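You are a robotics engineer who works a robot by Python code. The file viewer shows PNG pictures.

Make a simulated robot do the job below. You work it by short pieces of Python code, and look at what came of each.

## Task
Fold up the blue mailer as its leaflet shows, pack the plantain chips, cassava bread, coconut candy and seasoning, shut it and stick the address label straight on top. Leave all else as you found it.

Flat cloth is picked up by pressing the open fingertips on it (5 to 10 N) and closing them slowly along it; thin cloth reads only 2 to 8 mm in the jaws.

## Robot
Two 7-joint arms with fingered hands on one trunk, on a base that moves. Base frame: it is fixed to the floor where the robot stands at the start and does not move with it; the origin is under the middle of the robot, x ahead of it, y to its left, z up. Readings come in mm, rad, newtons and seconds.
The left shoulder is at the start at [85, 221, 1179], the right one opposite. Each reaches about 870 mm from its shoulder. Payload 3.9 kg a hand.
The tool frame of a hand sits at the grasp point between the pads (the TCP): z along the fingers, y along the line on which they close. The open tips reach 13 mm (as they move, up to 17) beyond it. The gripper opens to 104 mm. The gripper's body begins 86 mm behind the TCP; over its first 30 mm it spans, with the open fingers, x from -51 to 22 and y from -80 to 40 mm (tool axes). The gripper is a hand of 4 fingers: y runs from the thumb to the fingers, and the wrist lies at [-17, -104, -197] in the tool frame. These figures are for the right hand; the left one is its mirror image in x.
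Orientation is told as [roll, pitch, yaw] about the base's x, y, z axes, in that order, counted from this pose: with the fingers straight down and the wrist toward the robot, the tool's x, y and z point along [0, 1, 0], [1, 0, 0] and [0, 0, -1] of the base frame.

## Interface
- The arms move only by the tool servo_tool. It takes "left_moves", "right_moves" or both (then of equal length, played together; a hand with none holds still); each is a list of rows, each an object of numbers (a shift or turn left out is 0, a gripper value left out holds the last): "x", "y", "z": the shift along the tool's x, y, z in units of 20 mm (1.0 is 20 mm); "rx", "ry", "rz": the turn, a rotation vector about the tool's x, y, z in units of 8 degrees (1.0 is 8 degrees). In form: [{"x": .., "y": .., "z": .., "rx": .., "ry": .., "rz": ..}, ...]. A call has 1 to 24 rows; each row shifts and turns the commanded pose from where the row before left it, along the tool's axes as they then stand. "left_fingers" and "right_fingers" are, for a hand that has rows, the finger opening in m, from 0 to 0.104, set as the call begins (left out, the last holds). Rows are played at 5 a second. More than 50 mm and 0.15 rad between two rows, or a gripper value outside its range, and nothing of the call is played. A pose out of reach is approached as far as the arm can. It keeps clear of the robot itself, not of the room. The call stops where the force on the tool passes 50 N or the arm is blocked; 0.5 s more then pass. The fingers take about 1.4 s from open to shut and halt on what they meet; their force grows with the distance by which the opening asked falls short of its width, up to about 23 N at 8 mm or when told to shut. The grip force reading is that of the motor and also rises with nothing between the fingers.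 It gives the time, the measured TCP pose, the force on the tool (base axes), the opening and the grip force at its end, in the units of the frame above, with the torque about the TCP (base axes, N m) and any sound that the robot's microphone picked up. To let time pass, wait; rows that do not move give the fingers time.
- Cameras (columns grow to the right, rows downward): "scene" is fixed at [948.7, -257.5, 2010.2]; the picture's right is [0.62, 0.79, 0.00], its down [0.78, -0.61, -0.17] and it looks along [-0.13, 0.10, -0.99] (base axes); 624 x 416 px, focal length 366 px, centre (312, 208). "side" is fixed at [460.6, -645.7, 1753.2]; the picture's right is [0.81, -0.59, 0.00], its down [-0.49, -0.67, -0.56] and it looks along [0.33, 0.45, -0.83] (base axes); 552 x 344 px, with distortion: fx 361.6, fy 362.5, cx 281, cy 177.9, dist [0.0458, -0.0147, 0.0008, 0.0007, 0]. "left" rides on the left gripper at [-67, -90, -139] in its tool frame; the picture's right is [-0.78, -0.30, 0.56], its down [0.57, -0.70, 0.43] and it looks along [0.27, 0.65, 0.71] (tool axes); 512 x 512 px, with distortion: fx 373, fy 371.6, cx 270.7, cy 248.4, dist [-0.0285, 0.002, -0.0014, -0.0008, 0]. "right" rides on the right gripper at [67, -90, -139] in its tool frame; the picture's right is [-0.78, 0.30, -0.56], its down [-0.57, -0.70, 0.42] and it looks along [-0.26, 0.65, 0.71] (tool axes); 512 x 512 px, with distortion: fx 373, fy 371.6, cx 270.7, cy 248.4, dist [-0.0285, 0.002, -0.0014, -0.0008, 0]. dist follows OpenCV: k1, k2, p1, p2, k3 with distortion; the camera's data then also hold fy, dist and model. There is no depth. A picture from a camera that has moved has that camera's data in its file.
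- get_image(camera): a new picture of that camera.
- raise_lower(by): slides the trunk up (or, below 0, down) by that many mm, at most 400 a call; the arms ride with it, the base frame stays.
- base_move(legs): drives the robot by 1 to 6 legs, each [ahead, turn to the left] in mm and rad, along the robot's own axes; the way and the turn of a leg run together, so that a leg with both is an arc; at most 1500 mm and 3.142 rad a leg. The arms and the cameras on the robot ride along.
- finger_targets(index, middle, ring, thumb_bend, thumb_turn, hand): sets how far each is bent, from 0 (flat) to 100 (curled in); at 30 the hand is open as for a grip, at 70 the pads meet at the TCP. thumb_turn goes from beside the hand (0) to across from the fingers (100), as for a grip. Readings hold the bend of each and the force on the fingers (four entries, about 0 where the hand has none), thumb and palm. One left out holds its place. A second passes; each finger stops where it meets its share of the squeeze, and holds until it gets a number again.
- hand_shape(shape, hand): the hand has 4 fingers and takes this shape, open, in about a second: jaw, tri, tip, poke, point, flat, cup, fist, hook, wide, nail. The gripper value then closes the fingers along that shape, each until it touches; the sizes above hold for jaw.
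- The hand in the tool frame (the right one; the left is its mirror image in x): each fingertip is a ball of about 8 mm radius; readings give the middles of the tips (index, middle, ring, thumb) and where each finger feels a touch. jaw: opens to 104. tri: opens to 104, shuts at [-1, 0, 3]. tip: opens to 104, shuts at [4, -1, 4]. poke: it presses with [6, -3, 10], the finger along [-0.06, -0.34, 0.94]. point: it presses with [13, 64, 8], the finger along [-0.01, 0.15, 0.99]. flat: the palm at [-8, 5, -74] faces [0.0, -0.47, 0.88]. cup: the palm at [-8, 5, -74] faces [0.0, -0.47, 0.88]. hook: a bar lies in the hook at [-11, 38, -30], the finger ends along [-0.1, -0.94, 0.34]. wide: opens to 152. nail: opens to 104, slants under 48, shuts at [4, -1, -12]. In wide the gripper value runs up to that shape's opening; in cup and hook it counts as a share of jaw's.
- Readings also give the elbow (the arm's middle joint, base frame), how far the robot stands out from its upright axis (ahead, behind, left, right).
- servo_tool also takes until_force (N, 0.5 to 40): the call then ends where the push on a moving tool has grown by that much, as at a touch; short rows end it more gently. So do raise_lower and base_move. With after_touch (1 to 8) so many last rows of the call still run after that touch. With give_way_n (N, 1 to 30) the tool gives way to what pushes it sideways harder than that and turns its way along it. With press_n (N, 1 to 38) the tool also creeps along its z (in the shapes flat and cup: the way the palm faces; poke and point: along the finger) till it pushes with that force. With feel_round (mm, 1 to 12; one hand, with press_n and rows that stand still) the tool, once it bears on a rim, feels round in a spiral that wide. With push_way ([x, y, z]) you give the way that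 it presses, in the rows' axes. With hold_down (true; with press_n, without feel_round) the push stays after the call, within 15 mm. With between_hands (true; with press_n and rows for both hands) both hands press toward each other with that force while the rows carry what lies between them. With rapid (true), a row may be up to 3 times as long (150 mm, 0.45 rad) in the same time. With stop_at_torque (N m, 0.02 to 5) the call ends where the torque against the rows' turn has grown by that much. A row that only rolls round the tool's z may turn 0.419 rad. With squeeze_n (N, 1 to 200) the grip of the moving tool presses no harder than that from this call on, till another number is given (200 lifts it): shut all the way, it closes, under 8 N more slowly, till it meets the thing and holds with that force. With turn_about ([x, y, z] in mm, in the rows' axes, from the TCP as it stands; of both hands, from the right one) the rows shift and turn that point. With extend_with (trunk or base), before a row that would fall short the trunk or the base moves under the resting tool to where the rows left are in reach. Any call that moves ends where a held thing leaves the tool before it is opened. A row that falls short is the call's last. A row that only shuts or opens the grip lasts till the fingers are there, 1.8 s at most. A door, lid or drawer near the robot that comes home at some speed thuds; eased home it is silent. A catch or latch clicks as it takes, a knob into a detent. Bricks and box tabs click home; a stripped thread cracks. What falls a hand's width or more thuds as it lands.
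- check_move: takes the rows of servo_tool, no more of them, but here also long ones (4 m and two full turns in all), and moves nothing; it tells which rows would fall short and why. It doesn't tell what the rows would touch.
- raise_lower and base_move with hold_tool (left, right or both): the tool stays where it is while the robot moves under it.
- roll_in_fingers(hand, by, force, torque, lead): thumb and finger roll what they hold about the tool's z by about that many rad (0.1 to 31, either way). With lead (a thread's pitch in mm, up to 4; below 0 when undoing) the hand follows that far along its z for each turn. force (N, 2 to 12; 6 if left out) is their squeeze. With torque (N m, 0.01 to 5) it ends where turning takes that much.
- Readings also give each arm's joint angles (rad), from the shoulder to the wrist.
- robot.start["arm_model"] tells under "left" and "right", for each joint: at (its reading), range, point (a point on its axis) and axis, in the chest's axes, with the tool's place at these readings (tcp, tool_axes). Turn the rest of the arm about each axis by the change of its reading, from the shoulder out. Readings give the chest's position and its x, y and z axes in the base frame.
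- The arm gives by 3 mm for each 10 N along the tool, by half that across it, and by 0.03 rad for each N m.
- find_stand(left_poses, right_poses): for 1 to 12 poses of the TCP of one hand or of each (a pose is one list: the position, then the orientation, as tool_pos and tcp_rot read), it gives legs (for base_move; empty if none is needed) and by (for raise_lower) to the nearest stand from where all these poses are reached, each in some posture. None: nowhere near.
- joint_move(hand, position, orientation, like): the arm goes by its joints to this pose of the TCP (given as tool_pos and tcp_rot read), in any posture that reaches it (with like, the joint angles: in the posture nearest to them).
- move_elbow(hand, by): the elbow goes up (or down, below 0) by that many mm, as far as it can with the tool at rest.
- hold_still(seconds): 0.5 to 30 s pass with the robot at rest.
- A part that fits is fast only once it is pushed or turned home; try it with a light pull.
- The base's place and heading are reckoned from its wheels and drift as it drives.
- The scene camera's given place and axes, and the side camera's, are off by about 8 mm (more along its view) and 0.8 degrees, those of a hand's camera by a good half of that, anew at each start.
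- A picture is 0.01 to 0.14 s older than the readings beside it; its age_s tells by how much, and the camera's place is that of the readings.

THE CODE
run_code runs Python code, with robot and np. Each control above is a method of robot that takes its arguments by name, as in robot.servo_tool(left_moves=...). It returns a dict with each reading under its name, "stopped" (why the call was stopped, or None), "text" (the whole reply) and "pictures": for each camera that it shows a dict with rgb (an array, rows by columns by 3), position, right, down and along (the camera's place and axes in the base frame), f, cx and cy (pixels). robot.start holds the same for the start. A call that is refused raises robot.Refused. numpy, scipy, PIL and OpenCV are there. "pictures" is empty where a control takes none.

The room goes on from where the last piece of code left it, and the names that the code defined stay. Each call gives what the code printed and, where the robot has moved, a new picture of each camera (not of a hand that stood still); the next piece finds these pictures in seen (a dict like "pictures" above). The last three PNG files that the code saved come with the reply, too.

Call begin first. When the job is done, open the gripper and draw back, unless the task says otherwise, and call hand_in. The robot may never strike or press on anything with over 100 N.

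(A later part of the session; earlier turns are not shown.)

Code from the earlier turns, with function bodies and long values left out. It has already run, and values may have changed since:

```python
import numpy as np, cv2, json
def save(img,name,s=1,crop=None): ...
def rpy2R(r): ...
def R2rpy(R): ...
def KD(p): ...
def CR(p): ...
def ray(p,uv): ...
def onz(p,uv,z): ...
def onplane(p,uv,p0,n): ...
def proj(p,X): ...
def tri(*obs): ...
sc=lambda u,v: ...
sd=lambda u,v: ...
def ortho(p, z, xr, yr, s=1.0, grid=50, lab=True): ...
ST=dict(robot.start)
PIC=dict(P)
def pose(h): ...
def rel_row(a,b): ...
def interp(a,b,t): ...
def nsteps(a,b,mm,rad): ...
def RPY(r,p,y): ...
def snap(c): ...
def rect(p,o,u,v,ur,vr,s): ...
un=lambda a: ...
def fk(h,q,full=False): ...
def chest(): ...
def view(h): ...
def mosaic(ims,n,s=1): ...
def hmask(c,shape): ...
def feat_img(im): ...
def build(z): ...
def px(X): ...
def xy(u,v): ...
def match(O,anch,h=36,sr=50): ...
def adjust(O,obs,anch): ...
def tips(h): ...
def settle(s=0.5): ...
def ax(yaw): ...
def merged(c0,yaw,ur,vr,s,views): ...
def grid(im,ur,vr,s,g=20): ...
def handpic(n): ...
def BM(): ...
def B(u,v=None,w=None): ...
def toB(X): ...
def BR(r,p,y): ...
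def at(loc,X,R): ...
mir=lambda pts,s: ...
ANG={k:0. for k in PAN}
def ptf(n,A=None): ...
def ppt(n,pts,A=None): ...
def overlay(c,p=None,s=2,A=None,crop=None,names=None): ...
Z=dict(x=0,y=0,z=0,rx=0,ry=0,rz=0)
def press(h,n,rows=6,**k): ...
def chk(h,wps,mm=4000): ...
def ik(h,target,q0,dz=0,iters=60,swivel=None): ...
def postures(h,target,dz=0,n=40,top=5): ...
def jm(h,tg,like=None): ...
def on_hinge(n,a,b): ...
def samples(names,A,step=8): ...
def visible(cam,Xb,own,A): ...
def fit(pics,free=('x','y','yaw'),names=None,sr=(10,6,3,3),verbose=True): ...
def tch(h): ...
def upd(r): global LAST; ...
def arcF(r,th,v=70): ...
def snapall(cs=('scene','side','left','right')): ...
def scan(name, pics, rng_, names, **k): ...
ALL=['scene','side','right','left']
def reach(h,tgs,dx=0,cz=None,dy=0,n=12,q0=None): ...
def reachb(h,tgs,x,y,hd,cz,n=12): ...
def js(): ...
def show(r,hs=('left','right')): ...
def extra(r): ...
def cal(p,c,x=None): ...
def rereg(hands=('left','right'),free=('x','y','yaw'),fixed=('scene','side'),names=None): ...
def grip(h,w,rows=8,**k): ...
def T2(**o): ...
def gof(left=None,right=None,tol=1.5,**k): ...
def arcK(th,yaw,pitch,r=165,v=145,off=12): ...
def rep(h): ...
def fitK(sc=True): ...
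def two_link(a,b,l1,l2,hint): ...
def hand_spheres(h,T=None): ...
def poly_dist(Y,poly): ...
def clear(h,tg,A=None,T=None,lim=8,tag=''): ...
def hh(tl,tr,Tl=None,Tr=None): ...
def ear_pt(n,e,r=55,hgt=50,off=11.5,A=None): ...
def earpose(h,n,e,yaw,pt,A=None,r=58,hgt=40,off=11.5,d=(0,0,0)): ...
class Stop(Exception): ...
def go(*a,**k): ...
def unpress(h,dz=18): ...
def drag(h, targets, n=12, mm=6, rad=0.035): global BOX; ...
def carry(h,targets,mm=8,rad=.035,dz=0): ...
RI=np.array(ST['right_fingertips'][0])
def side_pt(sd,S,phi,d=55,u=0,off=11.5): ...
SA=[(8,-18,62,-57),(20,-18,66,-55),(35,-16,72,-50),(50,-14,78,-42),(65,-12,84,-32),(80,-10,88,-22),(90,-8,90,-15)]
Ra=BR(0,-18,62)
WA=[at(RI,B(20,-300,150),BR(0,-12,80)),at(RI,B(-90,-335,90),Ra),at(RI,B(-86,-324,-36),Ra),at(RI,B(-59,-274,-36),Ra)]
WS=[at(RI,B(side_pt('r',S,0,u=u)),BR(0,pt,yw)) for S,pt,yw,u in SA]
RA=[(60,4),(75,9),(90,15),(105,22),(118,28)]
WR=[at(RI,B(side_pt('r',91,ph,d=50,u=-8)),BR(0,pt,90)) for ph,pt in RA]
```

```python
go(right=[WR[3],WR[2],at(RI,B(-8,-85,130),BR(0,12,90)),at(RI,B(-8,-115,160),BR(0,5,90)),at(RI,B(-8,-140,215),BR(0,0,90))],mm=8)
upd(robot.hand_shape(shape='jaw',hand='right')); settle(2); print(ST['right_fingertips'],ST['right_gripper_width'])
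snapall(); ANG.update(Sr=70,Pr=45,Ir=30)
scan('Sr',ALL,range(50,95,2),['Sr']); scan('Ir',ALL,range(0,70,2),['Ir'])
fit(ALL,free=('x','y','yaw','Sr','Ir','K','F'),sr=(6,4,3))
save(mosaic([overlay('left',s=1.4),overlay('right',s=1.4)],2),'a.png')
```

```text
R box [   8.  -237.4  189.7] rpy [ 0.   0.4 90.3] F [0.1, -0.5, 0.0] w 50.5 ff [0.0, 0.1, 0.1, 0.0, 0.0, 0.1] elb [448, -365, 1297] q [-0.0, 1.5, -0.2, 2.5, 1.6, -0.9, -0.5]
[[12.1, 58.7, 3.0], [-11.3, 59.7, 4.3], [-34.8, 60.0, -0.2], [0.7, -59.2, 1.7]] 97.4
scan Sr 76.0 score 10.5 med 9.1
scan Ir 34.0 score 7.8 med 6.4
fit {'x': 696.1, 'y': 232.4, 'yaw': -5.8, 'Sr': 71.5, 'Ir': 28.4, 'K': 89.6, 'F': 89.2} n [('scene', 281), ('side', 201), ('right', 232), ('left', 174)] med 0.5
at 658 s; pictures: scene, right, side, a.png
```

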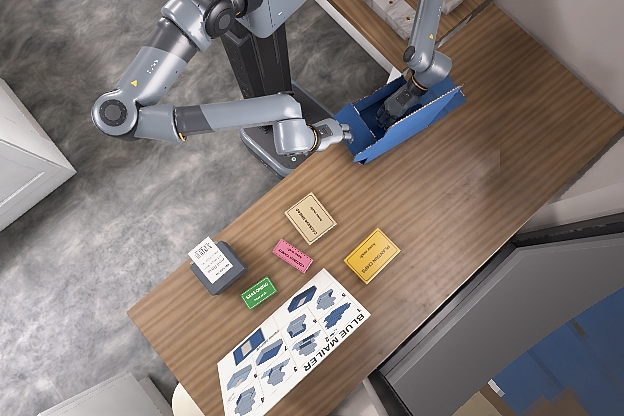

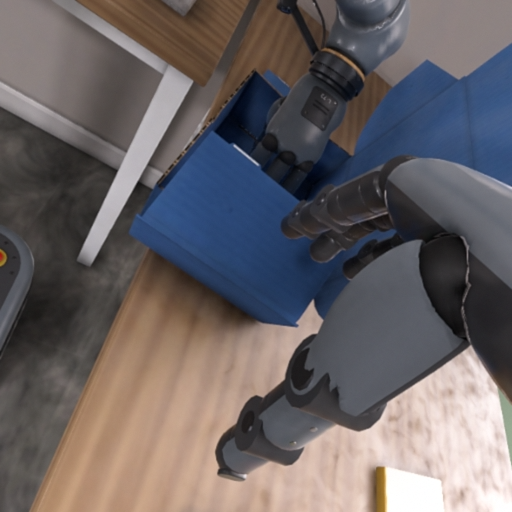

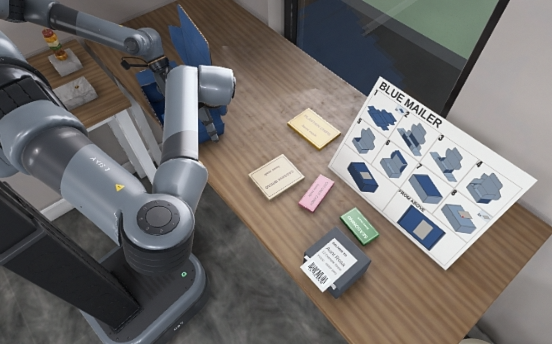

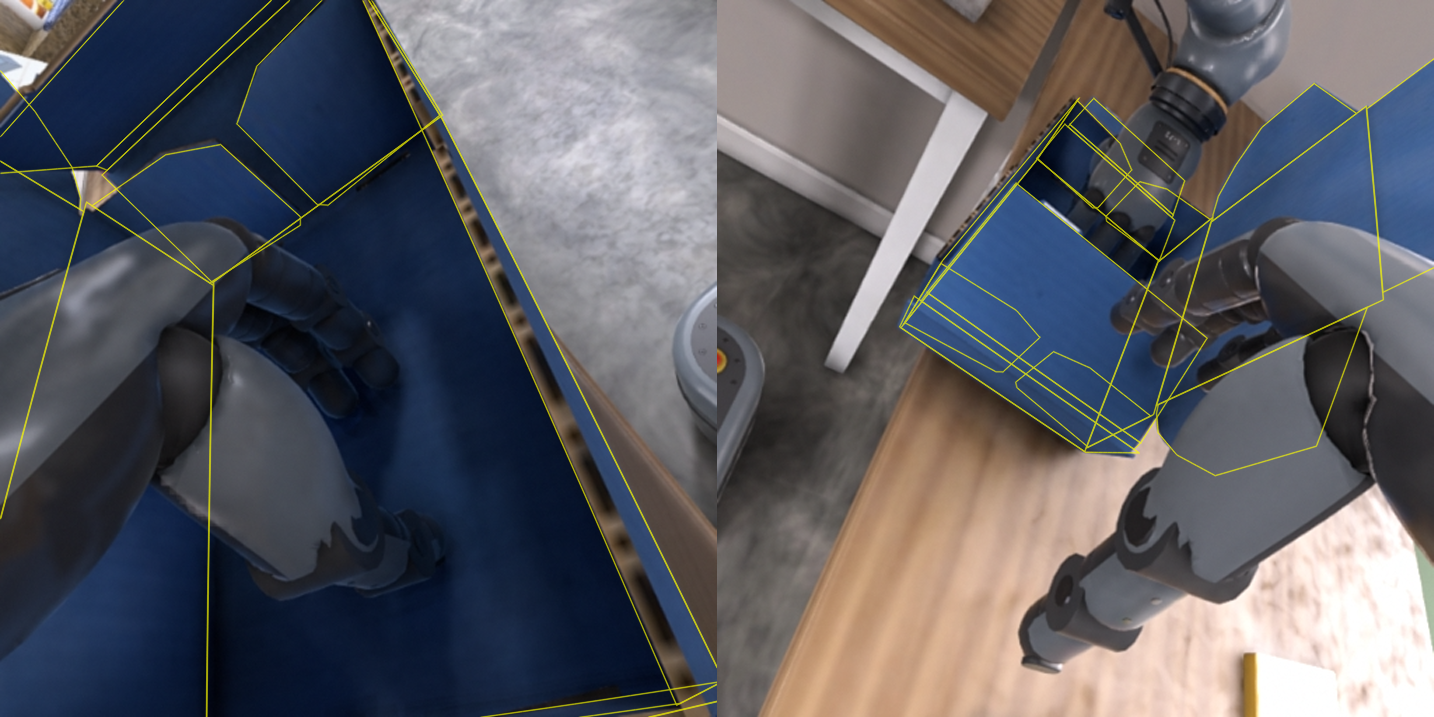

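```python
def jawT(h,op):
    s=(op+16.6)/2; T=np.array([[10.5,s,3.5],[-11,s,4.1],[-33.5,s,0],[0,-s,2]]); return T*([1,1,1] if h=='right' else [-1,1,1])
def roll_pose(h,sd,S,phi,hT,d=52,gapT=1,gapF=0,u0=-8):
    s=1 if sd=='l' else -1
    f=side_pt(sd,S,phi,d=d,u=u0,off=10.5+gapF); t=ppt('S'+sd,[(u0,s*(126.3+hT),-(12+gapT))],{**ANG,'S'+sd:S})[0]
    e=f-t; sep=np.linalg.norm(e); pt=-np.degrees(np.arctan2(e[2],-s*e[1]))
    R=BR(0,pt,-90*s); return at([0,0,3],B((f+t)/2),R),sep-16.6,pt
ST_=[(71,73,55,16,18),(71,73,55,4,10),(81,73,55,1,8),(90,75,55,1,5),(90,92,54,1,0),(90,108,51,1,0),(90,123,47,1,0),(90,137,43,1,0),(90,150,39,1,0),(90,162,35,1,0),(90,173,32,1,0)]
RP=[]
for S_,ph,hT,gT,gF in ST_:
    w,op,pt=roll_pose('right','r',S_,ph,hT,gapT=gT,gapF=gF); RP.append((w,op))
    clear('right',w,{'Sr':S_,'Pr':ph/2,'Ir':ph/2},T=jawT('right',op),lim=4,tag=f'{S_} {ph} op{op:.0f} pt{pt:.0f} {hh(w,pose("left"),Tr=jawT("right",op))[0]}')
chk('right',[w for w,o in RP])
```

```text
71 73 op89 pt-66 109 
71 73 op77 pt-67 103 
81 73 op74 pt-57 83 Sr:thT=2
90 75 op72 pt-45 61 Sr:thT=2
90 92 op66 pt-32 47 Ir:midT=-1 Ir:idxT=0 Ir:ringT=2 Sr:thT=2
90 108 op61 pt-23 40 Ir:midT=-1 Ir:idxT=0 Sr:thT=1 Ir:ringT=2
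90 123 op55 pt-17 37 Ir:midT=-1 Ir:idxT=0 Sr:thT=1 Ir:ringT=2
90 137 op48 pt-11 38 Ir:midT=-1 Ir:idxT=0 Sr:thT=1 Ir:ringT=2
90 150 op39 pt-7 39 Ir:idxT=0 Ir:midT=0 Ir:ringT=1 Sr:thT=1
90 162 op30 pt-4 40 Ir:idxT=0 Ir:midT=0 Ir:ringT=1 Sr:thT=1
90 173 op21 pt-1 45 Ir:idxT=0 Ir:midT=0 Ir:ringT=0 Sr:thT=1
every row is in reach
right fingertips at the last pose, as now bent (base frame): [[672.0, 174.0, 899.0], [694.0, 173.0, 898.0], [718.0, 170.0, 902.0], [670.0, 55.0, 898.0]]
at 661 s; pictures: scene, side
```

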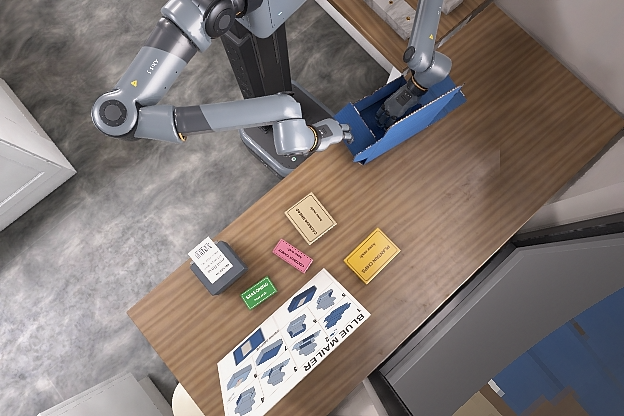

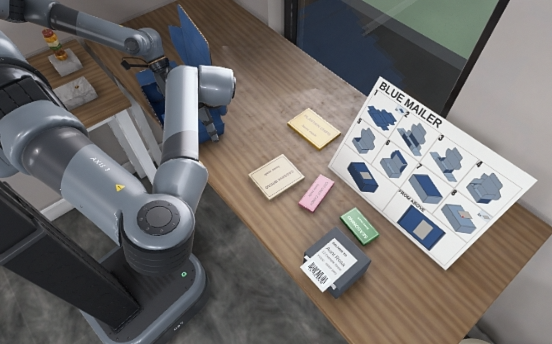

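```python
def fpose(h,sd,S,phi,pt,op,gap=0,d=52,u0=-8):
    s=1 if sd=='l' else -1
    return at([0,(op+16.6)/2,4],B(side_pt(sd,S,phi,d=d,u=u0,off=10.5+gap)),BR(0,pt,-90*s)),op
PRE=[fpose('right','r',71,73,-35,90,gap=45),fpose('right','r',71,73,-40,90,gap=8),fpose('right','r',81,73,-40,90),fpose('right','r',90,78,-38,80)]
for (w,op),(S_,ph) in zip(PRE,[(71,73),(71,73),(81,73),(90,78)]): clear('right',w,{'Sr':S_,'Pr':ph/2,'Ir':ph/2},T=jawT('right',op),lim=8)
chk('right',[w for w,o in PRE+RP[4:]])
gof(right=PRE[0][0],rf=90)
for w,op in PRE[1:]+RP[4:8]:
    r=go(right=w,rf=op,mm=5,rad=.06,squeeze_n=8,verbose=False); extra(r); rep('right')
snapall(); ANG.update(Sr=90,Pr=80,Ir=55)
fit(ALL,free=('x','y','yaw','Sr','Ir','K','F'),sr=(6,4,3))
save(mosaic([overlay('left',s=1.4),overlay('right',s=1.4)],2),'a.png')
```

```text
Ir:midT=8
 Ir:idxT=0 Ir:midT=0 Ir:ringT=4
 Ir:idxT=0 Ir:midT=0 Ir:ringT=4
every row is in reach
right fingertips at the last pose, as now bent (base frame): [[672.0, 174.0, 899.0], [695.0, 173.0, 898.0], [718.0, 170.0, 902.0], [670.0, 55.0, 898.0]]
R box [  -8.  -188.6  133.8] rpy [ -0.3 -35.2  89.9] F [-0.8, -0.3, -0.5] w 92.3 ff [0.1, 0.0, 0.0, 0.0, 0.0, 0.1] elb [373, -331, 1173] q [-0.3, 1.0, -0.1, 2.2, 2.0, -0.8, -1.3]
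   r tips [[-18.0, -121.0, 129.0], [4.0, -120.0, 131.0], [-8.0, -202.0, 63.0]] F [0.56, 0.08, -0.05] ff [0.0, 0.1, 0.1, 0.1, 0.0, 0.1] touch [] elb [375.0, -306.0, 1142.0]
   r tips [[-17.0, -97.0, 119.0], [6.0, -97.0, 121.0], [-6.0, -178.0, 53.0]] F [-0.15, -0.18, 0.08] ff [0.2, 0.1, 0.0, 0.1, 0.0, 0.0] touch [] elb [388.0, -294.0, 1131.0]
   r tips [[-21.0, -73.0, 109.0], [2.0, -72.0, 109.0], [-10.0, -149.0, 52.0]] F [0.3, -0.51, 0.22] ff [0.2, 0.1, 0.1, 0.0, 0.0, 0.0] touch [] elb [404.0, -289.0, 1128.0]
   r tips [[-16.0, -78.0, 95.0], [5.0, -75.0, 96.0], [-6.0, -138.0, 58.0]] F [-0.33, -0.26, 0.52] ff [0.7, 0.3, 0.0, 0.0, 0.9, 0.0] touch [[-16.0, -77.0, 87.0], None, None, [-6.0, -131.0, 57.0]] elb [420.0, -293.0, 1136.0]
   r tips [[-18.0, -69.0, 77.0], [3.0, -66.0, 79.0], [-8.0, -138.0, 49.0]] F [0.41, -0.41, 1.18] ff [0.7, 0.1, 0.6, 0.0, 0.1, 0.1] touch [[-18.0, -70.0, 71.0], None, [27.0, -73.0, 71.0], None] elb [444.0, -298.0, 1144.0]
   r tips [[-19.0, -71.0, 67.0], [4.0, -71.0, 67.0], [-8.0, -141.0, 48.0]] F [-0.51, 0.07, 1.61] ff [0.4, 0.9, 0.1, 0.0, 0.1, 0.1] touch [[-18.0, -74.0, 60.0], [2.0, -71.0, 59.0], None, None] elb [454.0, -294.0, 1143.0]
   r tips [[-17.0, -78.0, 53.0], [4.0, -78.0, 54.0], [-7.0, -142.0, 41.0]] F [-0.19, 0.74, 0.91] ff [0.8, 0.8, 0.0, 0.0, 0.0, 0.0] touch [[-17.0, -82.0, 48.0], [4.0, -82.0, 48.0], None, None] elb [459.0, -289.0, 1140.0]
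fit {'x': 695.6, 'y': 231.1, 'yaw': -5.8, 'Sr': 91.1, 'Ir': 51.8, 'K': 89.5, 'F': 89.1} n [('scene', 290), ('side', 250), ('right', 178), ('left', 116)] med 0.5
at 682 s; pictures: scene, right, side, a.png
```

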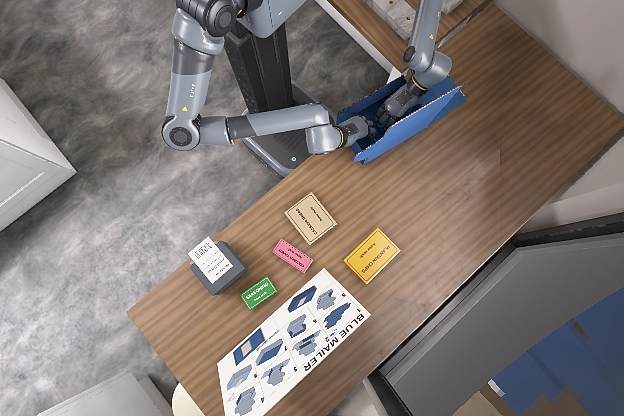

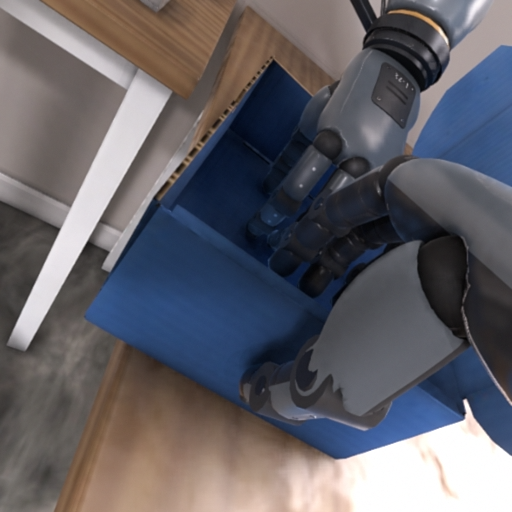

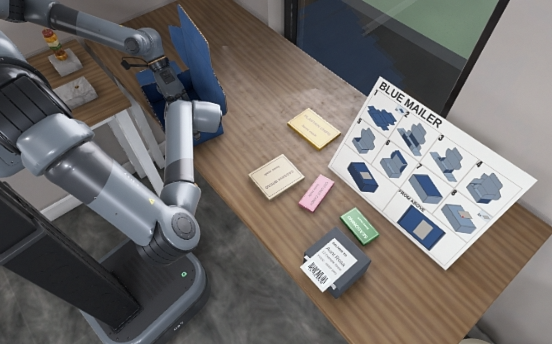

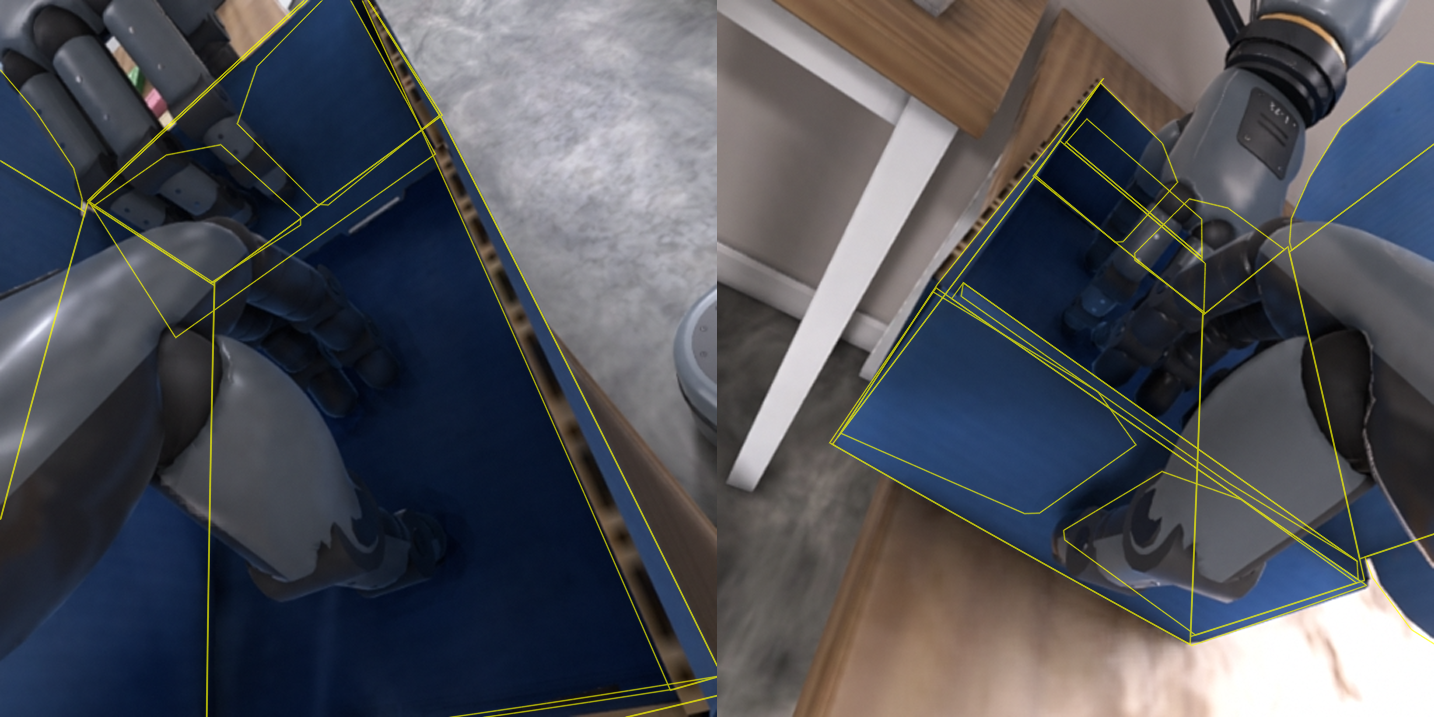

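```python
for w,op in RP[8:]:
    r=go(right=w,rf=op,mm=4,rad=.05,squeeze_n=8,verbose=False); extra(r); rep('right'); extra(LAST)
r=go(right=(B(-8,-123.5,31),BR(0,0,90)),rf=13,mm=3,squeeze_n=8); rep('right'); extra(LAST)
r=grip('right',0,rows=5,squeeze_n=10); rep('right'); extra(LAST)
snapall(); save(mosaic([PIC['left']['rgb'],PIC['right']['rgb']],2,1.4),'a.png')
```

```text
r tips [[-18.0, -82.0, 46.0], [2.0, -82.0, 45.0], [-10.0, -133.0, 41.0]] F [0.41, 0.28, 2.81] ff [1.5, 0.8, 0.0, 0.0, 1.2, 0.0] touch [[-19.0, -88.0, 43.0], [1.0, -86.0, 42.0], None, [-9.0, -127.0, 42.0]] elb [469.0, -280.0, 1138.0]
STOPPED: stopped in row 2 (right hand): the held thing left the tool; the commanded pose is now the measured one
L box [-16.2  37.2  11.2] rpy [  0.2  -0.2 -82. ] F [-0.3, -0.8, 14.1] w 50.3 ff [1.9, 0.0, 0.0, 0.1, 12.5, 0.0] elb [430, 572, 1193] q [0.6, 0.9, -1.1, 1.9, 1.5, -0.9, -0.9]
R box [  -9.3 -109.8   46.7] rpy [-0.1 -6.4 90. ] F [-0.4, -0.8, 0.3] w 34.4 ff [1.8, 0.9, 0.0, 0.0, 3.1, 0.1] elb [466, -281, 1138] q [0.1, 0.9, -0.8, 2.2, 1.0, -0.9, -0.4]
Traceback (most recent call last):
  File "code79", line 3, in <module>
    r=go(right=w,rf=op,mm=4,rad=.05,squeeze_n=8,verbose=False); extra(r); rep('right'); extra(LAST)
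  File "code63", line 9, in go
    raise Stop(str(r.get('stopped'))[:100])
Stop: stopped in row 2 (right hand): the held thing left the tool; the commanded pose is now the measured
at 686 s; pictures: scene, right, side
```

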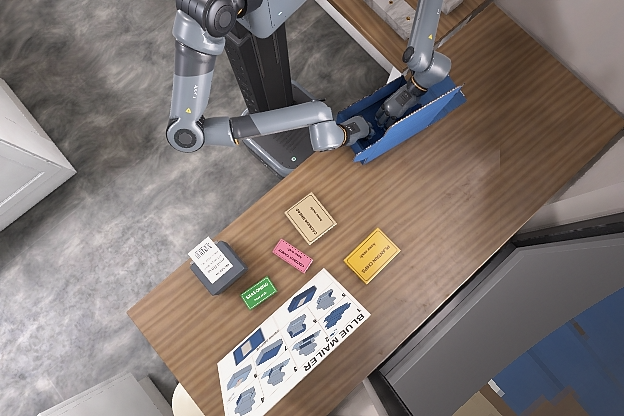

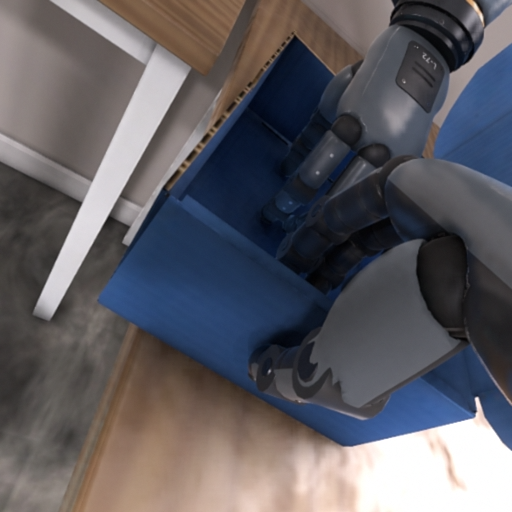

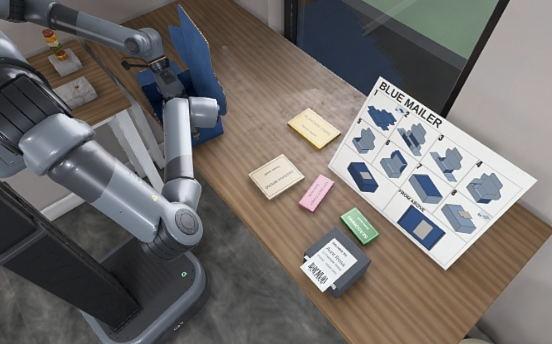

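```python
def gop(h,w,op=None,tries=4,tol=2.0,**k):
    for i in range(tries):
        kk=dict(k); 
        if op is not None and i==0: kk['lf' if h=='left' else 'rf']=op
        r=go(**{h:w},soft=True,verbose=False,**kk); extra(r)
        st=r.get('stopped')
        if st and 'held thing' not in st: print('STOP',st); raise Stop(st)
        settle(); extra(LAST)
        if not st and np.linalg.norm(pose(h)[0]-w[0])<tol: break
    return r
for w,op in RP[9:]:
    gop('right',w,op,mm=4,rad=.05,squeeze_n=8,tries=2); rep('right')
gop('right',(B(-8,-123.5,31),BR(0,0,90)),13,mm=3,squeeze_n=8,tries=2); rep('right'); print(ST['right_gripper_width'])
r=grip('right',0,rows=5,squeeze_n=10); rep('right'); extra(LAST)
snapall(); save(mosaic([PIC['left']['rgb'],PIC['right']['rgb']],2,1.4),'a.png')
```

```text
r tips [[-16.0, -90.0, 35.0], [3.0, -89.0, 35.0], [-8.0, -134.0, 35.0]] F [0.28, 1.4, 1.58] ff [1.3, 0.6, 0.4, 0.1, 0.7, 0.0] touch [[-17.0, -96.0, 33.0], [3.0, -96.0, 33.0], [23.0, -97.0, 36.0], [-8.0, -126.0, 34.0]] elb [470.0, -274.0, 1136.0]
   r tips [[-18.0, -97.0, 34.0], [3.0, -98.0, 35.0], [-8.0, -135.0, 35.0]] F [1.57, 5.67, 0.64] ff [4.2, 2.1, 1.3, 0.1, 2.1, 0.1] touch [[-17.0, -104.0, 32.0], [3.0, -103.0, 32.0], [23.0, -105.0, 36.0], [-8.0, -128.0, 35.0]] elb [474.0, -278.0, 1137.0]
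   r tips [[-16.0, -97.0, 32.0], [4.0, -97.0, 34.0], [-7.0, -135.0, 35.0]] F [0.57, 13.43, 18.13] ff [10.2, 6.3, 2.7, 0.0, 2.4, 0.0] touch [[-17.0, -102.0, 31.0], [4.0, -102.0, 31.0], [23.0, -103.0, 34.0], [-7.0, -128.0, 35.0]] elb [478.0, -277.0, 1136.0]
27.0
R box [  -7.5 -122.7   34.6] rpy [-0.4 -0.3 90.1] F [-0.4, 6.7, 18.3] w 26.6 ff [9.4, 5.8, 2.1, 0.0, 5.4, 0.1] elb [478, -277, 1136] q [0.2, 0.9, -0.8, 2.1, 0.9, -0.9, -0.4]
   r tips [[-16.0, -100.0, 31.0], [4.0, -100.0, 33.0], [-8.0, -138.0, 34.0]] F [-0.06, 10.58, 17.39] ff [10.2, 6.5, 2.5, 0.0, 4.5, 0.0] touch [[-16.0, -106.0, 29.0], [4.0, -106.0, 30.0], [23.0, -106.0, 34.0], [-7.0, -130.0, 33.0]] elb [478.0, -277.0, 1136.0]
at 698 s; pictures: scene, right, left, side, a.png
```

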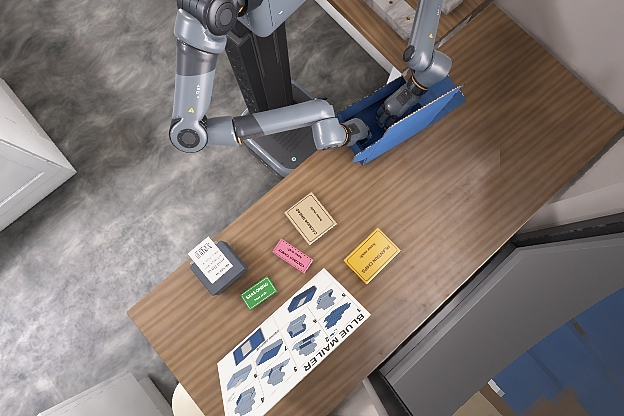

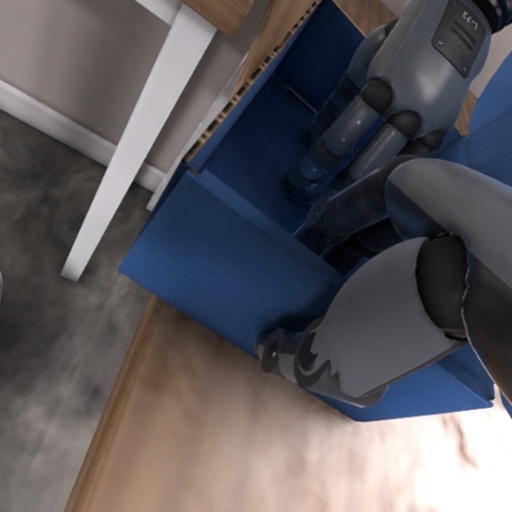

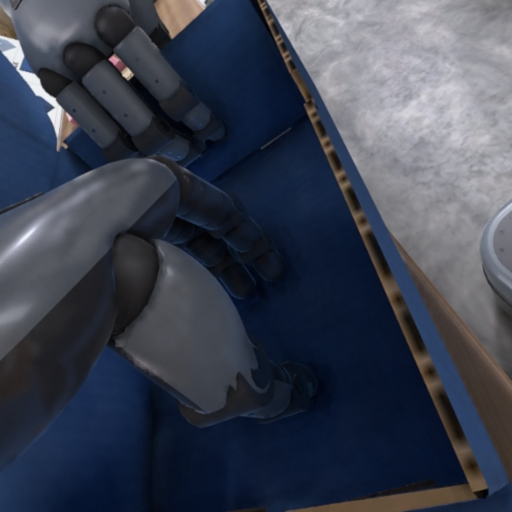

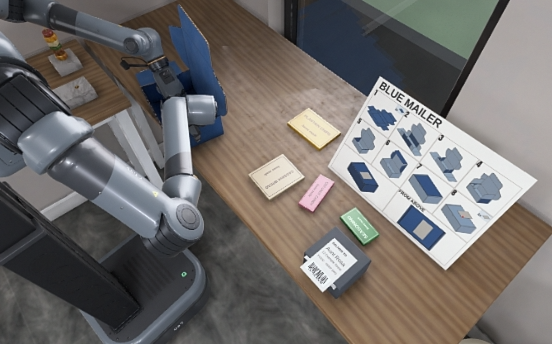

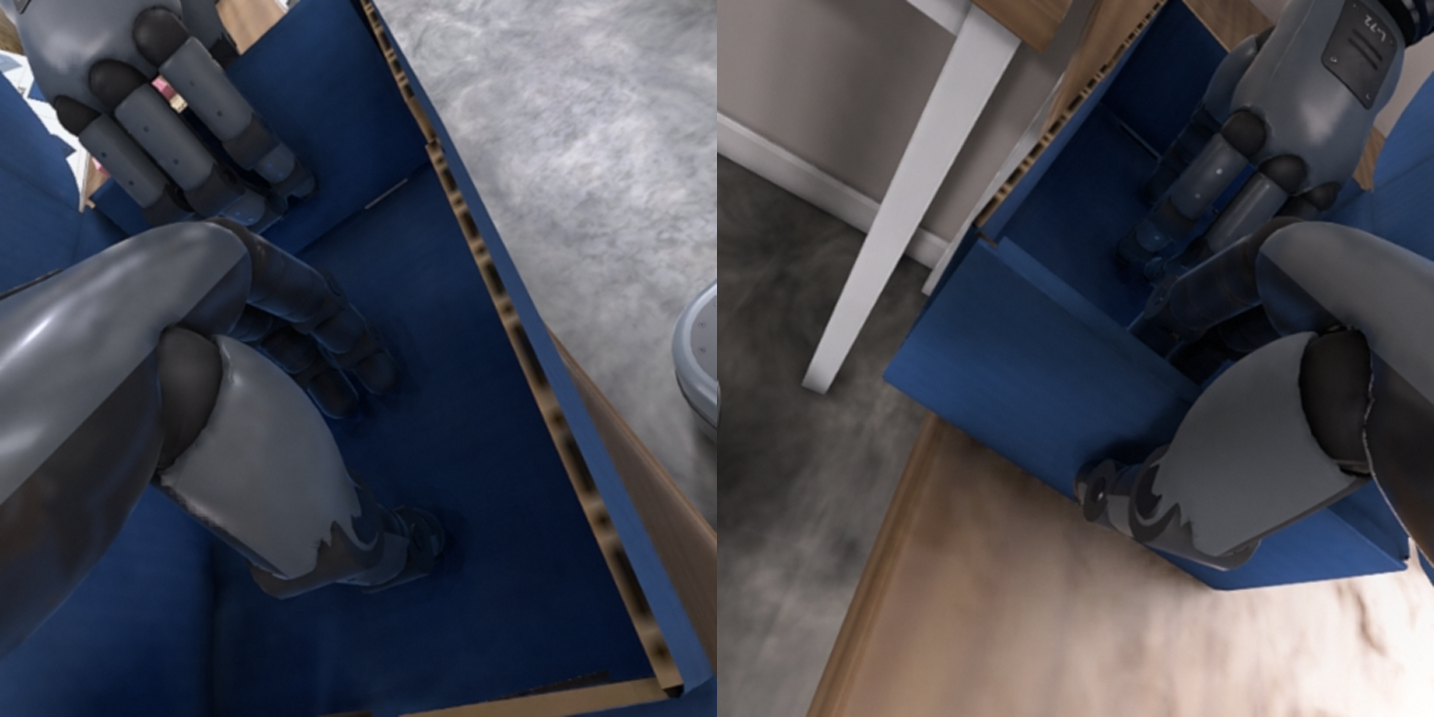

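```python
def rel(h,d,rows=3,**k):
    # shift of the commanded pose by d (box axes)
    R=pose(h)[1]; t=R.T@(BM()@np.array(d,float))/20/rows
    r=upd(robot.servo_tool(**{h+'_moves':[{**Z,'x':float(t[0]),'y':float(t[1]),'z':float(t[2])}]*rows},**k)); extra(r)
    if r.get('stopped'): print('STOP',r['stopped'][:80])
    return r
rel('right',(0,2,5)); rep('right'); extra(LAST); print(ST['right_gripper_width'],toB(pose('right')[0]))
rel('right',(0,0,2)); rep('right'); extra(LAST); print(ST['right_gripper_width'],toB(pose('right')[0]))
```

```text
r tips [[-17.0, -101.0, 31.0], [3.0, -100.0, 33.0], [-8.0, -137.0, 33.0]] F [1.5, 9.15, 10.3] ff [8.3, 5.3, 1.8, 0.0, 4.1, 0.1] touch [[-18.0, -105.0, 29.0], [4.0, -105.0, 30.0], [23.0, -107.0, 33.0], [-9.0, -130.0, 33.0]] elb [478.0, -277.0, 1136.0]
26.1 [  -8.3 -122.9   34.9]
   r tips [[-18.0, -101.0, 31.0], [3.0, -100.0, 33.0], [-10.0, -137.0, 34.0]] F [2.05, 8.32, 5.66] ff [7.1, 4.7, 1.5, 0.1, 3.5, 0.0] touch [[-18.0, -106.0, 30.0], [3.0, -106.0, 31.0], [22.0, -108.0, 33.0], [-8.0, -130.0, 35.0]] elb [478.0, -277.0, 1136.0]
27.3 [  -8.5 -123.1   35.4]
at 700 s; pictures: scene, side
```

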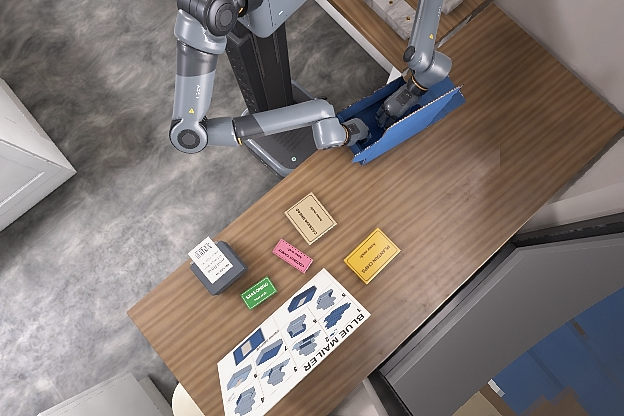

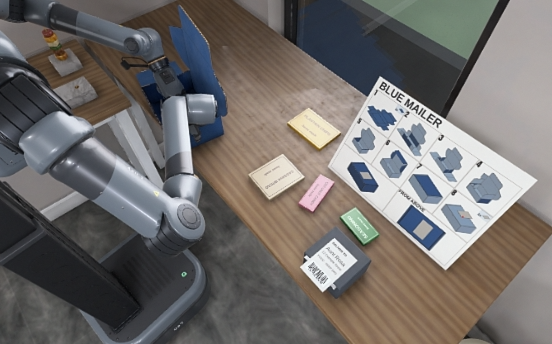

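```python
rel('right',(0,1,4)); rep('right'); extra(LAST); print(ST['right_gripper_width'],toB(pose('right')[0]))
r=grip('right',0,rows=5,squeeze_n=16); rep('right'); extra(LAST); print(ST['right_gripper_width'])
```

```text
r tips [[-17.0, -102.0, 32.0], [2.0, -102.0, 33.0], [-9.0, -139.0, 35.0]] F [0.09, 6.92, 1.3] ff [5.8, 3.8, 1.1, 0.1, 3.8, 0.1] touch [[-17.0, -107.0, 31.0], [3.0, -107.0, 31.0], [23.0, -108.0, 34.0], [-9.0, -132.0, 35.0]] elb [478.0, -280.0, 1138.0]
26.9 [  -8.1 -124.5   36.2]
R box [  -8.2 -124.5   36.2] rpy [ 0.2  0.6 90.2] F [1.2, 7.1, 1.8] w 26.0 ff [8.6, 5.1, 1.3, 0.1, 8.8, 0.0] elb [478, -280, 1138] q [0.2, 0.9, -0.8, 2.1, 0.9, -1.0, -0.4]
   r tips [[-17.0, -102.0, 32.0], [2.0, -102.0, 33.0], [-8.0, -139.0, 36.0]] F [-0.49, 6.56, 1.52] ff [8.6, 5.2, 1.5, 0.0, 8.6, 0.1] touch [[-18.0, -108.0, 31.0], [2.0, -108.0, 31.0], [23.0, -109.0, 34.0], [-8.0, -132.0, 35.0]] elb [478.0, -280.0, 1138.0]
26.0
at 703 s; pictures: scene, side
```

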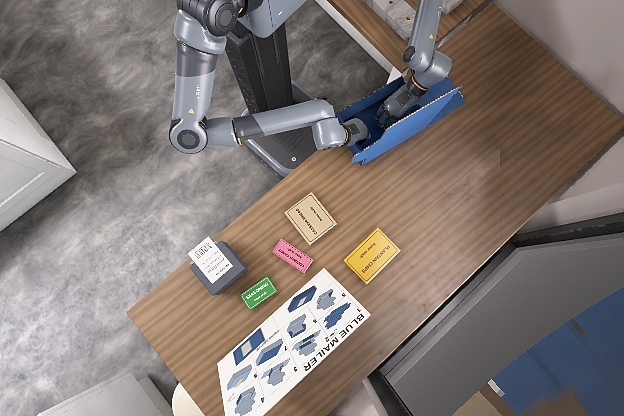

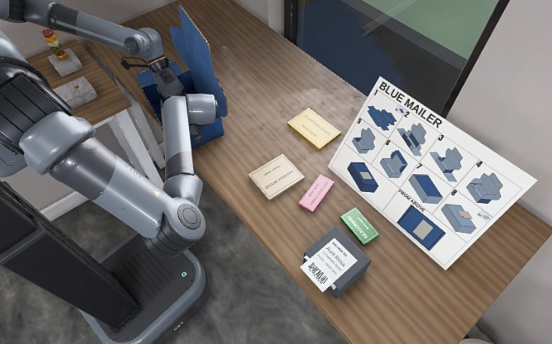

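```python
snapall(); ANG.update(Sr=90,Pr=90,Ir=76)
fit(['left','right','scene','side'],free=('x','y','yaw','K','F'),names=['floor','F','K','L','T','Wl','Wr','Sl','Il','Efl','Ekl'],sr=(8,4,3))
def enh(im,g=0.5):
    im=im.astype(np.float32)/255; im=np.clip(im/np.percentile(im,97),0,1)**g; return (im*255).astype(np.uint8)
acc=np.mean([snap('left')['rgb'].astype(np.float32) for i in range(4)],0).astype(np.uint8)
a=cv2.resize(enh(acc[0:260,40:340]),None,fx=4,fy=4,interpolation=cv2.INTER_CUBIC); save(a,'a.png')
save(enh(PIC['right']['rgb'][120:330,100:340]),'b.png',4)
q=cal(PIC['left'],'left')
for uv in[(261,148),(290,129)]: print(toB(onz(q,uv,864)))
```

```text
fit {'x': 696.3, 'y': 230.4, 'yaw': -6.1, 'K': 89.7, 'F': 89.2} n [('left', 103), ('right', 106), ('scene', 237), ('side', 225)] med 0.49
[-29.4 -98.    0. ]
[-54.3 -96.9   0. ]
at 703 s; pictures: a.png, b.png
```

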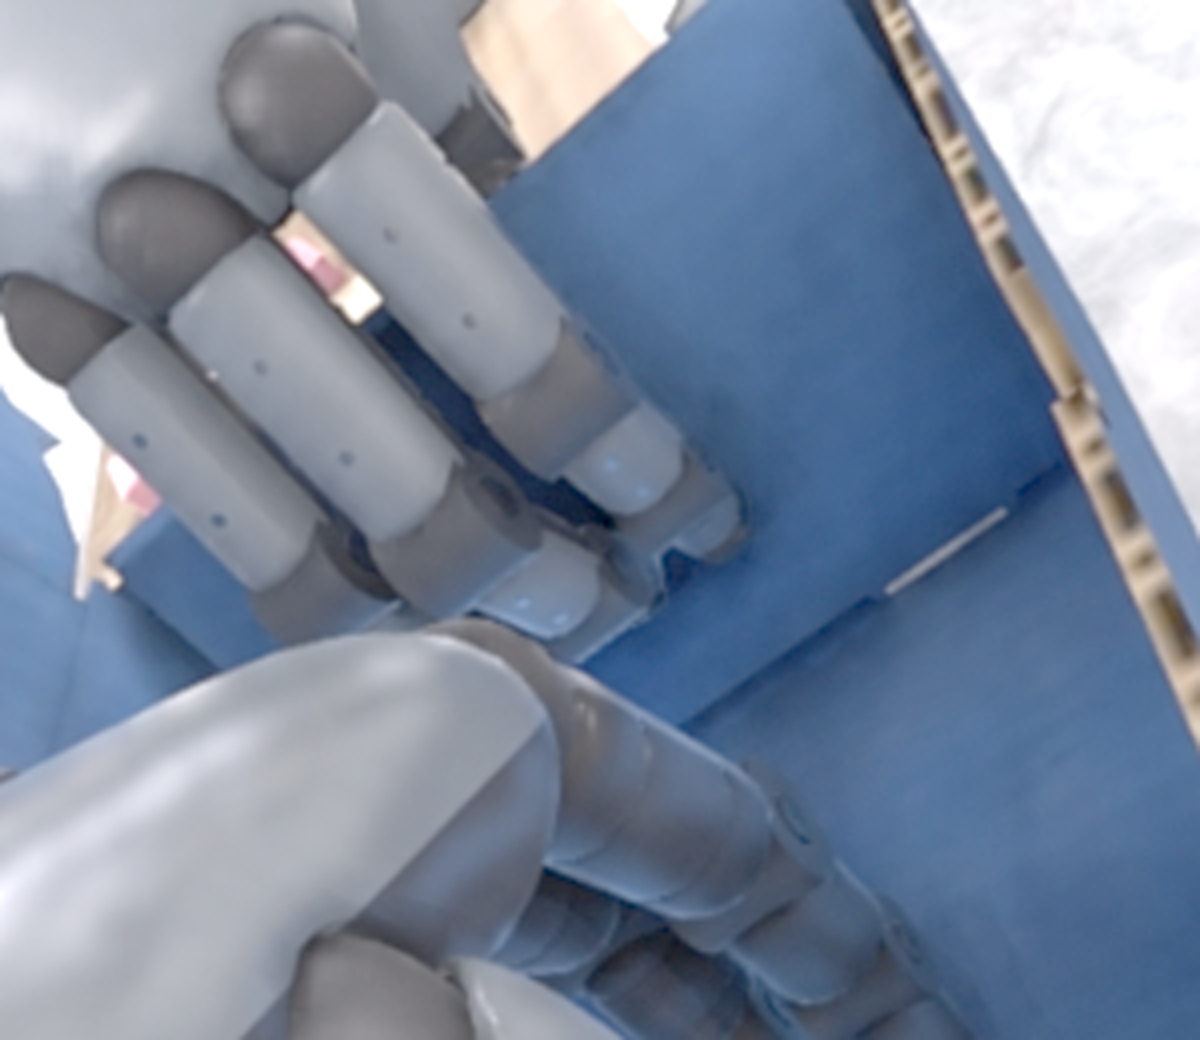

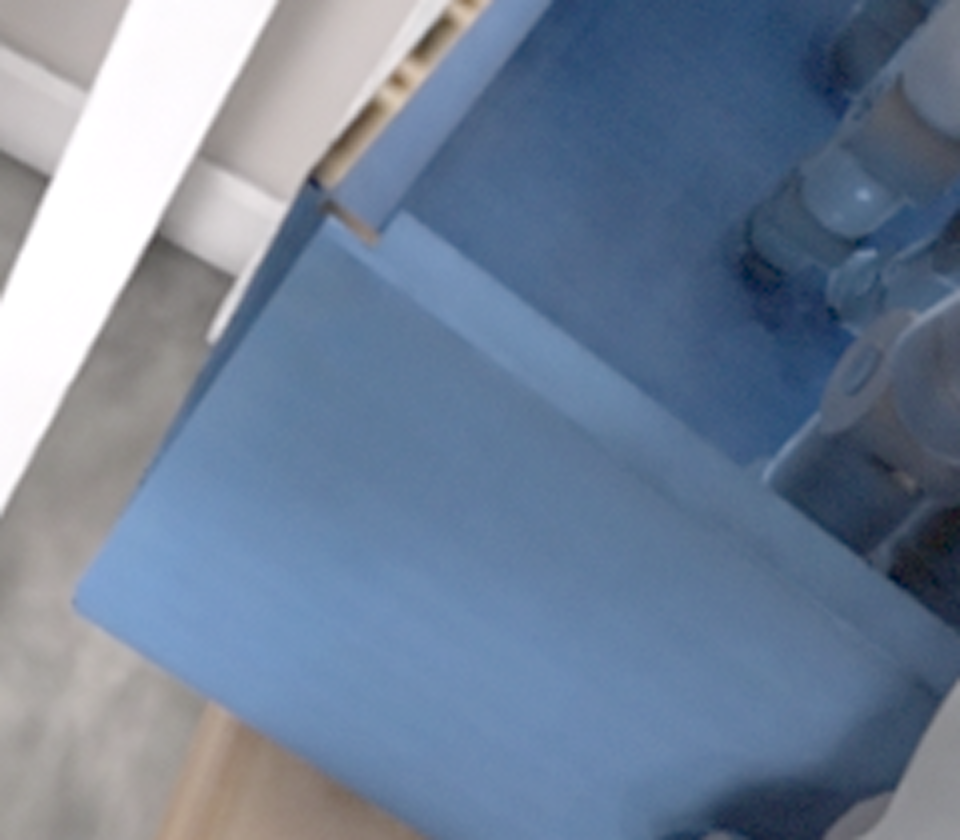

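```python
def st(h):
    rep(h); extra(LAST); print('    w',ST[h+'_gripper_width'],'tcp',toB(pose(h)[0]),'tq',ST[h+'_wrist_torque'],'pitch',np.degrees(ST[h+'_tcp_rot']).round(1))
rel('right',(0,3,0)); st('right')
r=grip('right',0,rows=5,squeeze_n=200); st('right')
for i in range(3):
    r=upd(robot.servo_tool(right_moves=[{**Z,'rx':-.2}]*2)); extra(r); print(r['stopped']); st('right')
    if ST['right_gripper_width']<16: break
```

```text
r tips [[-18.0, -103.0, 32.0], [2.0, -103.0, 33.0], [-8.0, -139.0, 34.0]] F [-0.2, 1.82, 2.87] ff [7.7, 4.4, 0.8, 0.0, 11.2, 0.0] touch [[-18.0, -107.0, 31.0], [2.0, -108.0, 31.0], [22.0, -109.0, 34.0], [-9.0, -133.0, 35.0]] elb [476.0, -274.0, 1139.0]
    w 25.1 tcp [  -8.8 -123.6   36.1] tq [0.11, -0.01, 0.0] pitch [ 0.1  0.9 84.2]
R box [  -8.8 -123.3   36.4] rpy [ 0.2  0.7 90.3] F [-0.8, 1.4, 4.1] w 21.7 ff [11.4, 6.4, 1.0, 0.0, 17.3, 0.0] elb [478, -274, 1136] q [0.2, 0.9, -0.8, 2.1, 0.9, -1.0, -0.4]
   r tips [[-17.0, -104.0, 32.0], [2.0, -104.0, 33.0], [-8.0, -138.0, 35.0]] F [-0.14, 1.31, 3.05] ff [11.1, 6.2, 0.8, 0.1, 16.9, 0.0] touch [[-18.0, -110.0, 31.0], [2.0, -110.0, 32.0], [22.0, -111.0, 35.0], [-8.0, -133.0, 36.0]] elb [472.0, -274.0, 1140.0]
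    w 21.5 tcp [  -8.9 -123.5   36.4] tq [0.14, 0.01, 0.04] pitch [ 0.2  0.7 84.2]
None
   r tips [[-15.0, -106.0, 34.0], [3.0, -107.0, 34.0], [-8.0, -137.0, 35.0]] F [-0.04, -0.51, 1.79] ff [10.3, 6.8, 0.4, 0.0, 18.8, 0.0] touch [[-16.0, -111.0, 32.0], [3.0, -111.0, 32.0], [23.0, -112.0, 36.0], [-8.0, -131.0, 36.0]] elb [472.0, -281.0, 1140.0]
    w 19.3 tcp [  -8.  -124.4   36.8] tq [0.06, -0.03, 0.01] pitch [ 0.2 -2.2 84.2]
None
   r tips [[-16.0, -109.0, 34.0], [3.0, -108.0, 35.0], [-8.0, -138.0, 34.0]] F [-0.12, -3.77, 0.93] ff [9.1, 5.3, 1.0, 0.0, 19.2, 0.0] touch [[-16.0, -114.0, 33.0], [2.0, -113.0, 34.0], [22.0, -115.0, 36.0], [-9.0, -131.0, 34.0]] elb [462.0, -290.0, 1142.0]
    w 18.9 tcp [  -8.5 -125.9   35.7] tq [-0.04, 0.02, 0.03] pitch [ 0.4 -5.  84.1]
None
   r tips [[-16.0, -111.0, 34.0], [3.0, -110.0, 34.0], [-8.0, -137.0, 32.0]] F [-1.9, -5.55, 1.3] ff [7.9, 4.3, 0.5, 0.0, 19.2, 0.0] touch [[-16.0, -117.0, 32.0], [3.0, -116.0, 33.0], [22.0, -117.0, 37.0], [-8.0, -131.0, 33.0]] elb [460.0, -292.0, 1145.0]
    w 17.4 tcp [  -8.3 -126.8   34.5] tq [-0.1, 0.03, 0.05] pitch [ 0.3 -8.1 84.3]
at 710 s; pictures: scene, right, side
```

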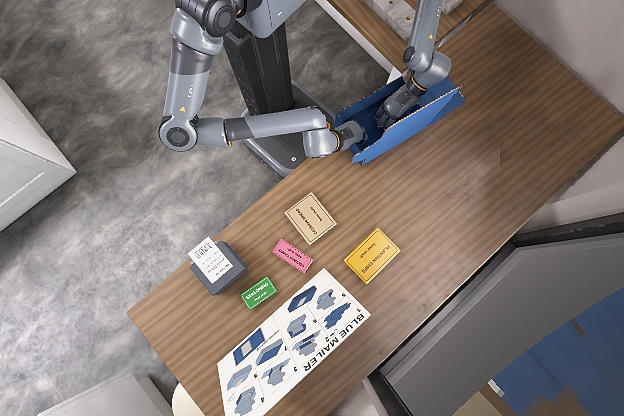

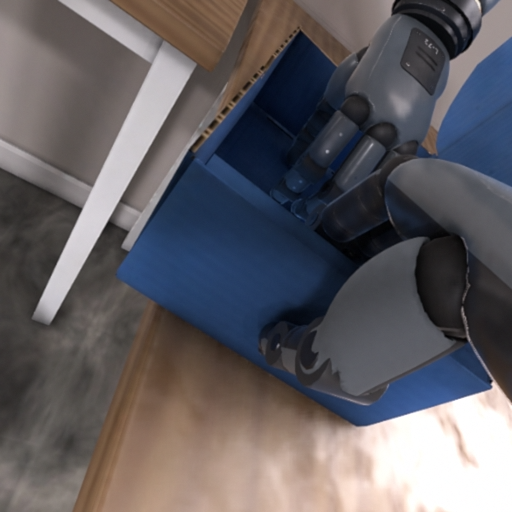

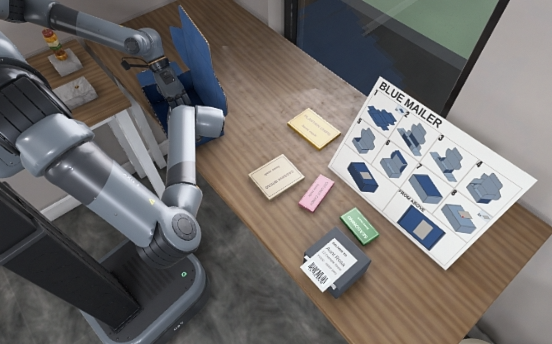

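```python
rel('right',(0,-3,0)); st('right')
for i in range(2):
    r=upd(robot.servo_tool(right_moves=[{**Z,'rx':-.15,'y':-.06}]*2)); extra(r); print(r['stopped']); st('right')
    if ST['right_gripper_width']<13: break
acc=np.mean([snap('left')['rgb'].astype(np.float32) for i in range(3)],0).astype(np.uint8)
save(enh(acc[0:260,40:340]),'a.png',3)
```

```text
r tips [[-16.0, -112.0, 34.0], [3.0, -112.0, 34.0], [-8.0, -137.0, 33.0]] F [0.4, -2.75, -0.05] ff [8.5, 4.6, 0.7, 0.0, 16.8, 0.0] touch [[-16.0, -118.0, 34.0], [3.0, -118.0, 33.0], [24.0, -118.0, 38.0], [-7.0, -132.0, 35.0]] elb [460.0, -293.0, 1145.0]
    w 17.3 tcp [  -7.6 -128.1   35.1] tq [-0.06, -0.02, 0.01] pitch [ 0.3 -8.2 84.2]
None
   r tips [[-16.0, -116.0, 35.0], [2.0, -116.0, 35.0], [-10.0, -137.0, 34.0]] F [0.65, -0.05, -0.21] ff [8.9, 5.4, 1.1, 0.1, 15.8, 0.1] touch [[-17.0, -121.0, 34.0], [2.0, -121.0, 36.0], [22.0, -122.0, 38.0], [-9.0, -131.0, 33.0]] elb [453.0, -298.0, 1153.0]
    w 14.3 tcp [  -8.9 -129.5   34.6] tq [-0.06, -0.01, 0.04] pitch [  0.2 -10.9  84.2]
None
   r tips [[-16.0, -116.0, 36.0], [2.0, -116.0, 36.0], [-9.0, -137.0, 33.0]] F [-0.8, 3.18, -0.08] ff [10.0, 6.3, 1.6, 0.1, 15.0, 0.1] touch [[-16.0, -122.0, 34.0], [3.0, -122.0, 35.0], [23.0, -121.0, 38.0], [-10.0, -130.0, 34.0]] elb [452.0, -304.0, 1151.0]
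    w 14.2 tcp [  -8.6 -129.9   34.4] tq [-0.11, 0.0, 0.08] pitch [  0.2 -13.3  84.2]
at 715 s; pictures: scene, right, side, a.png
```

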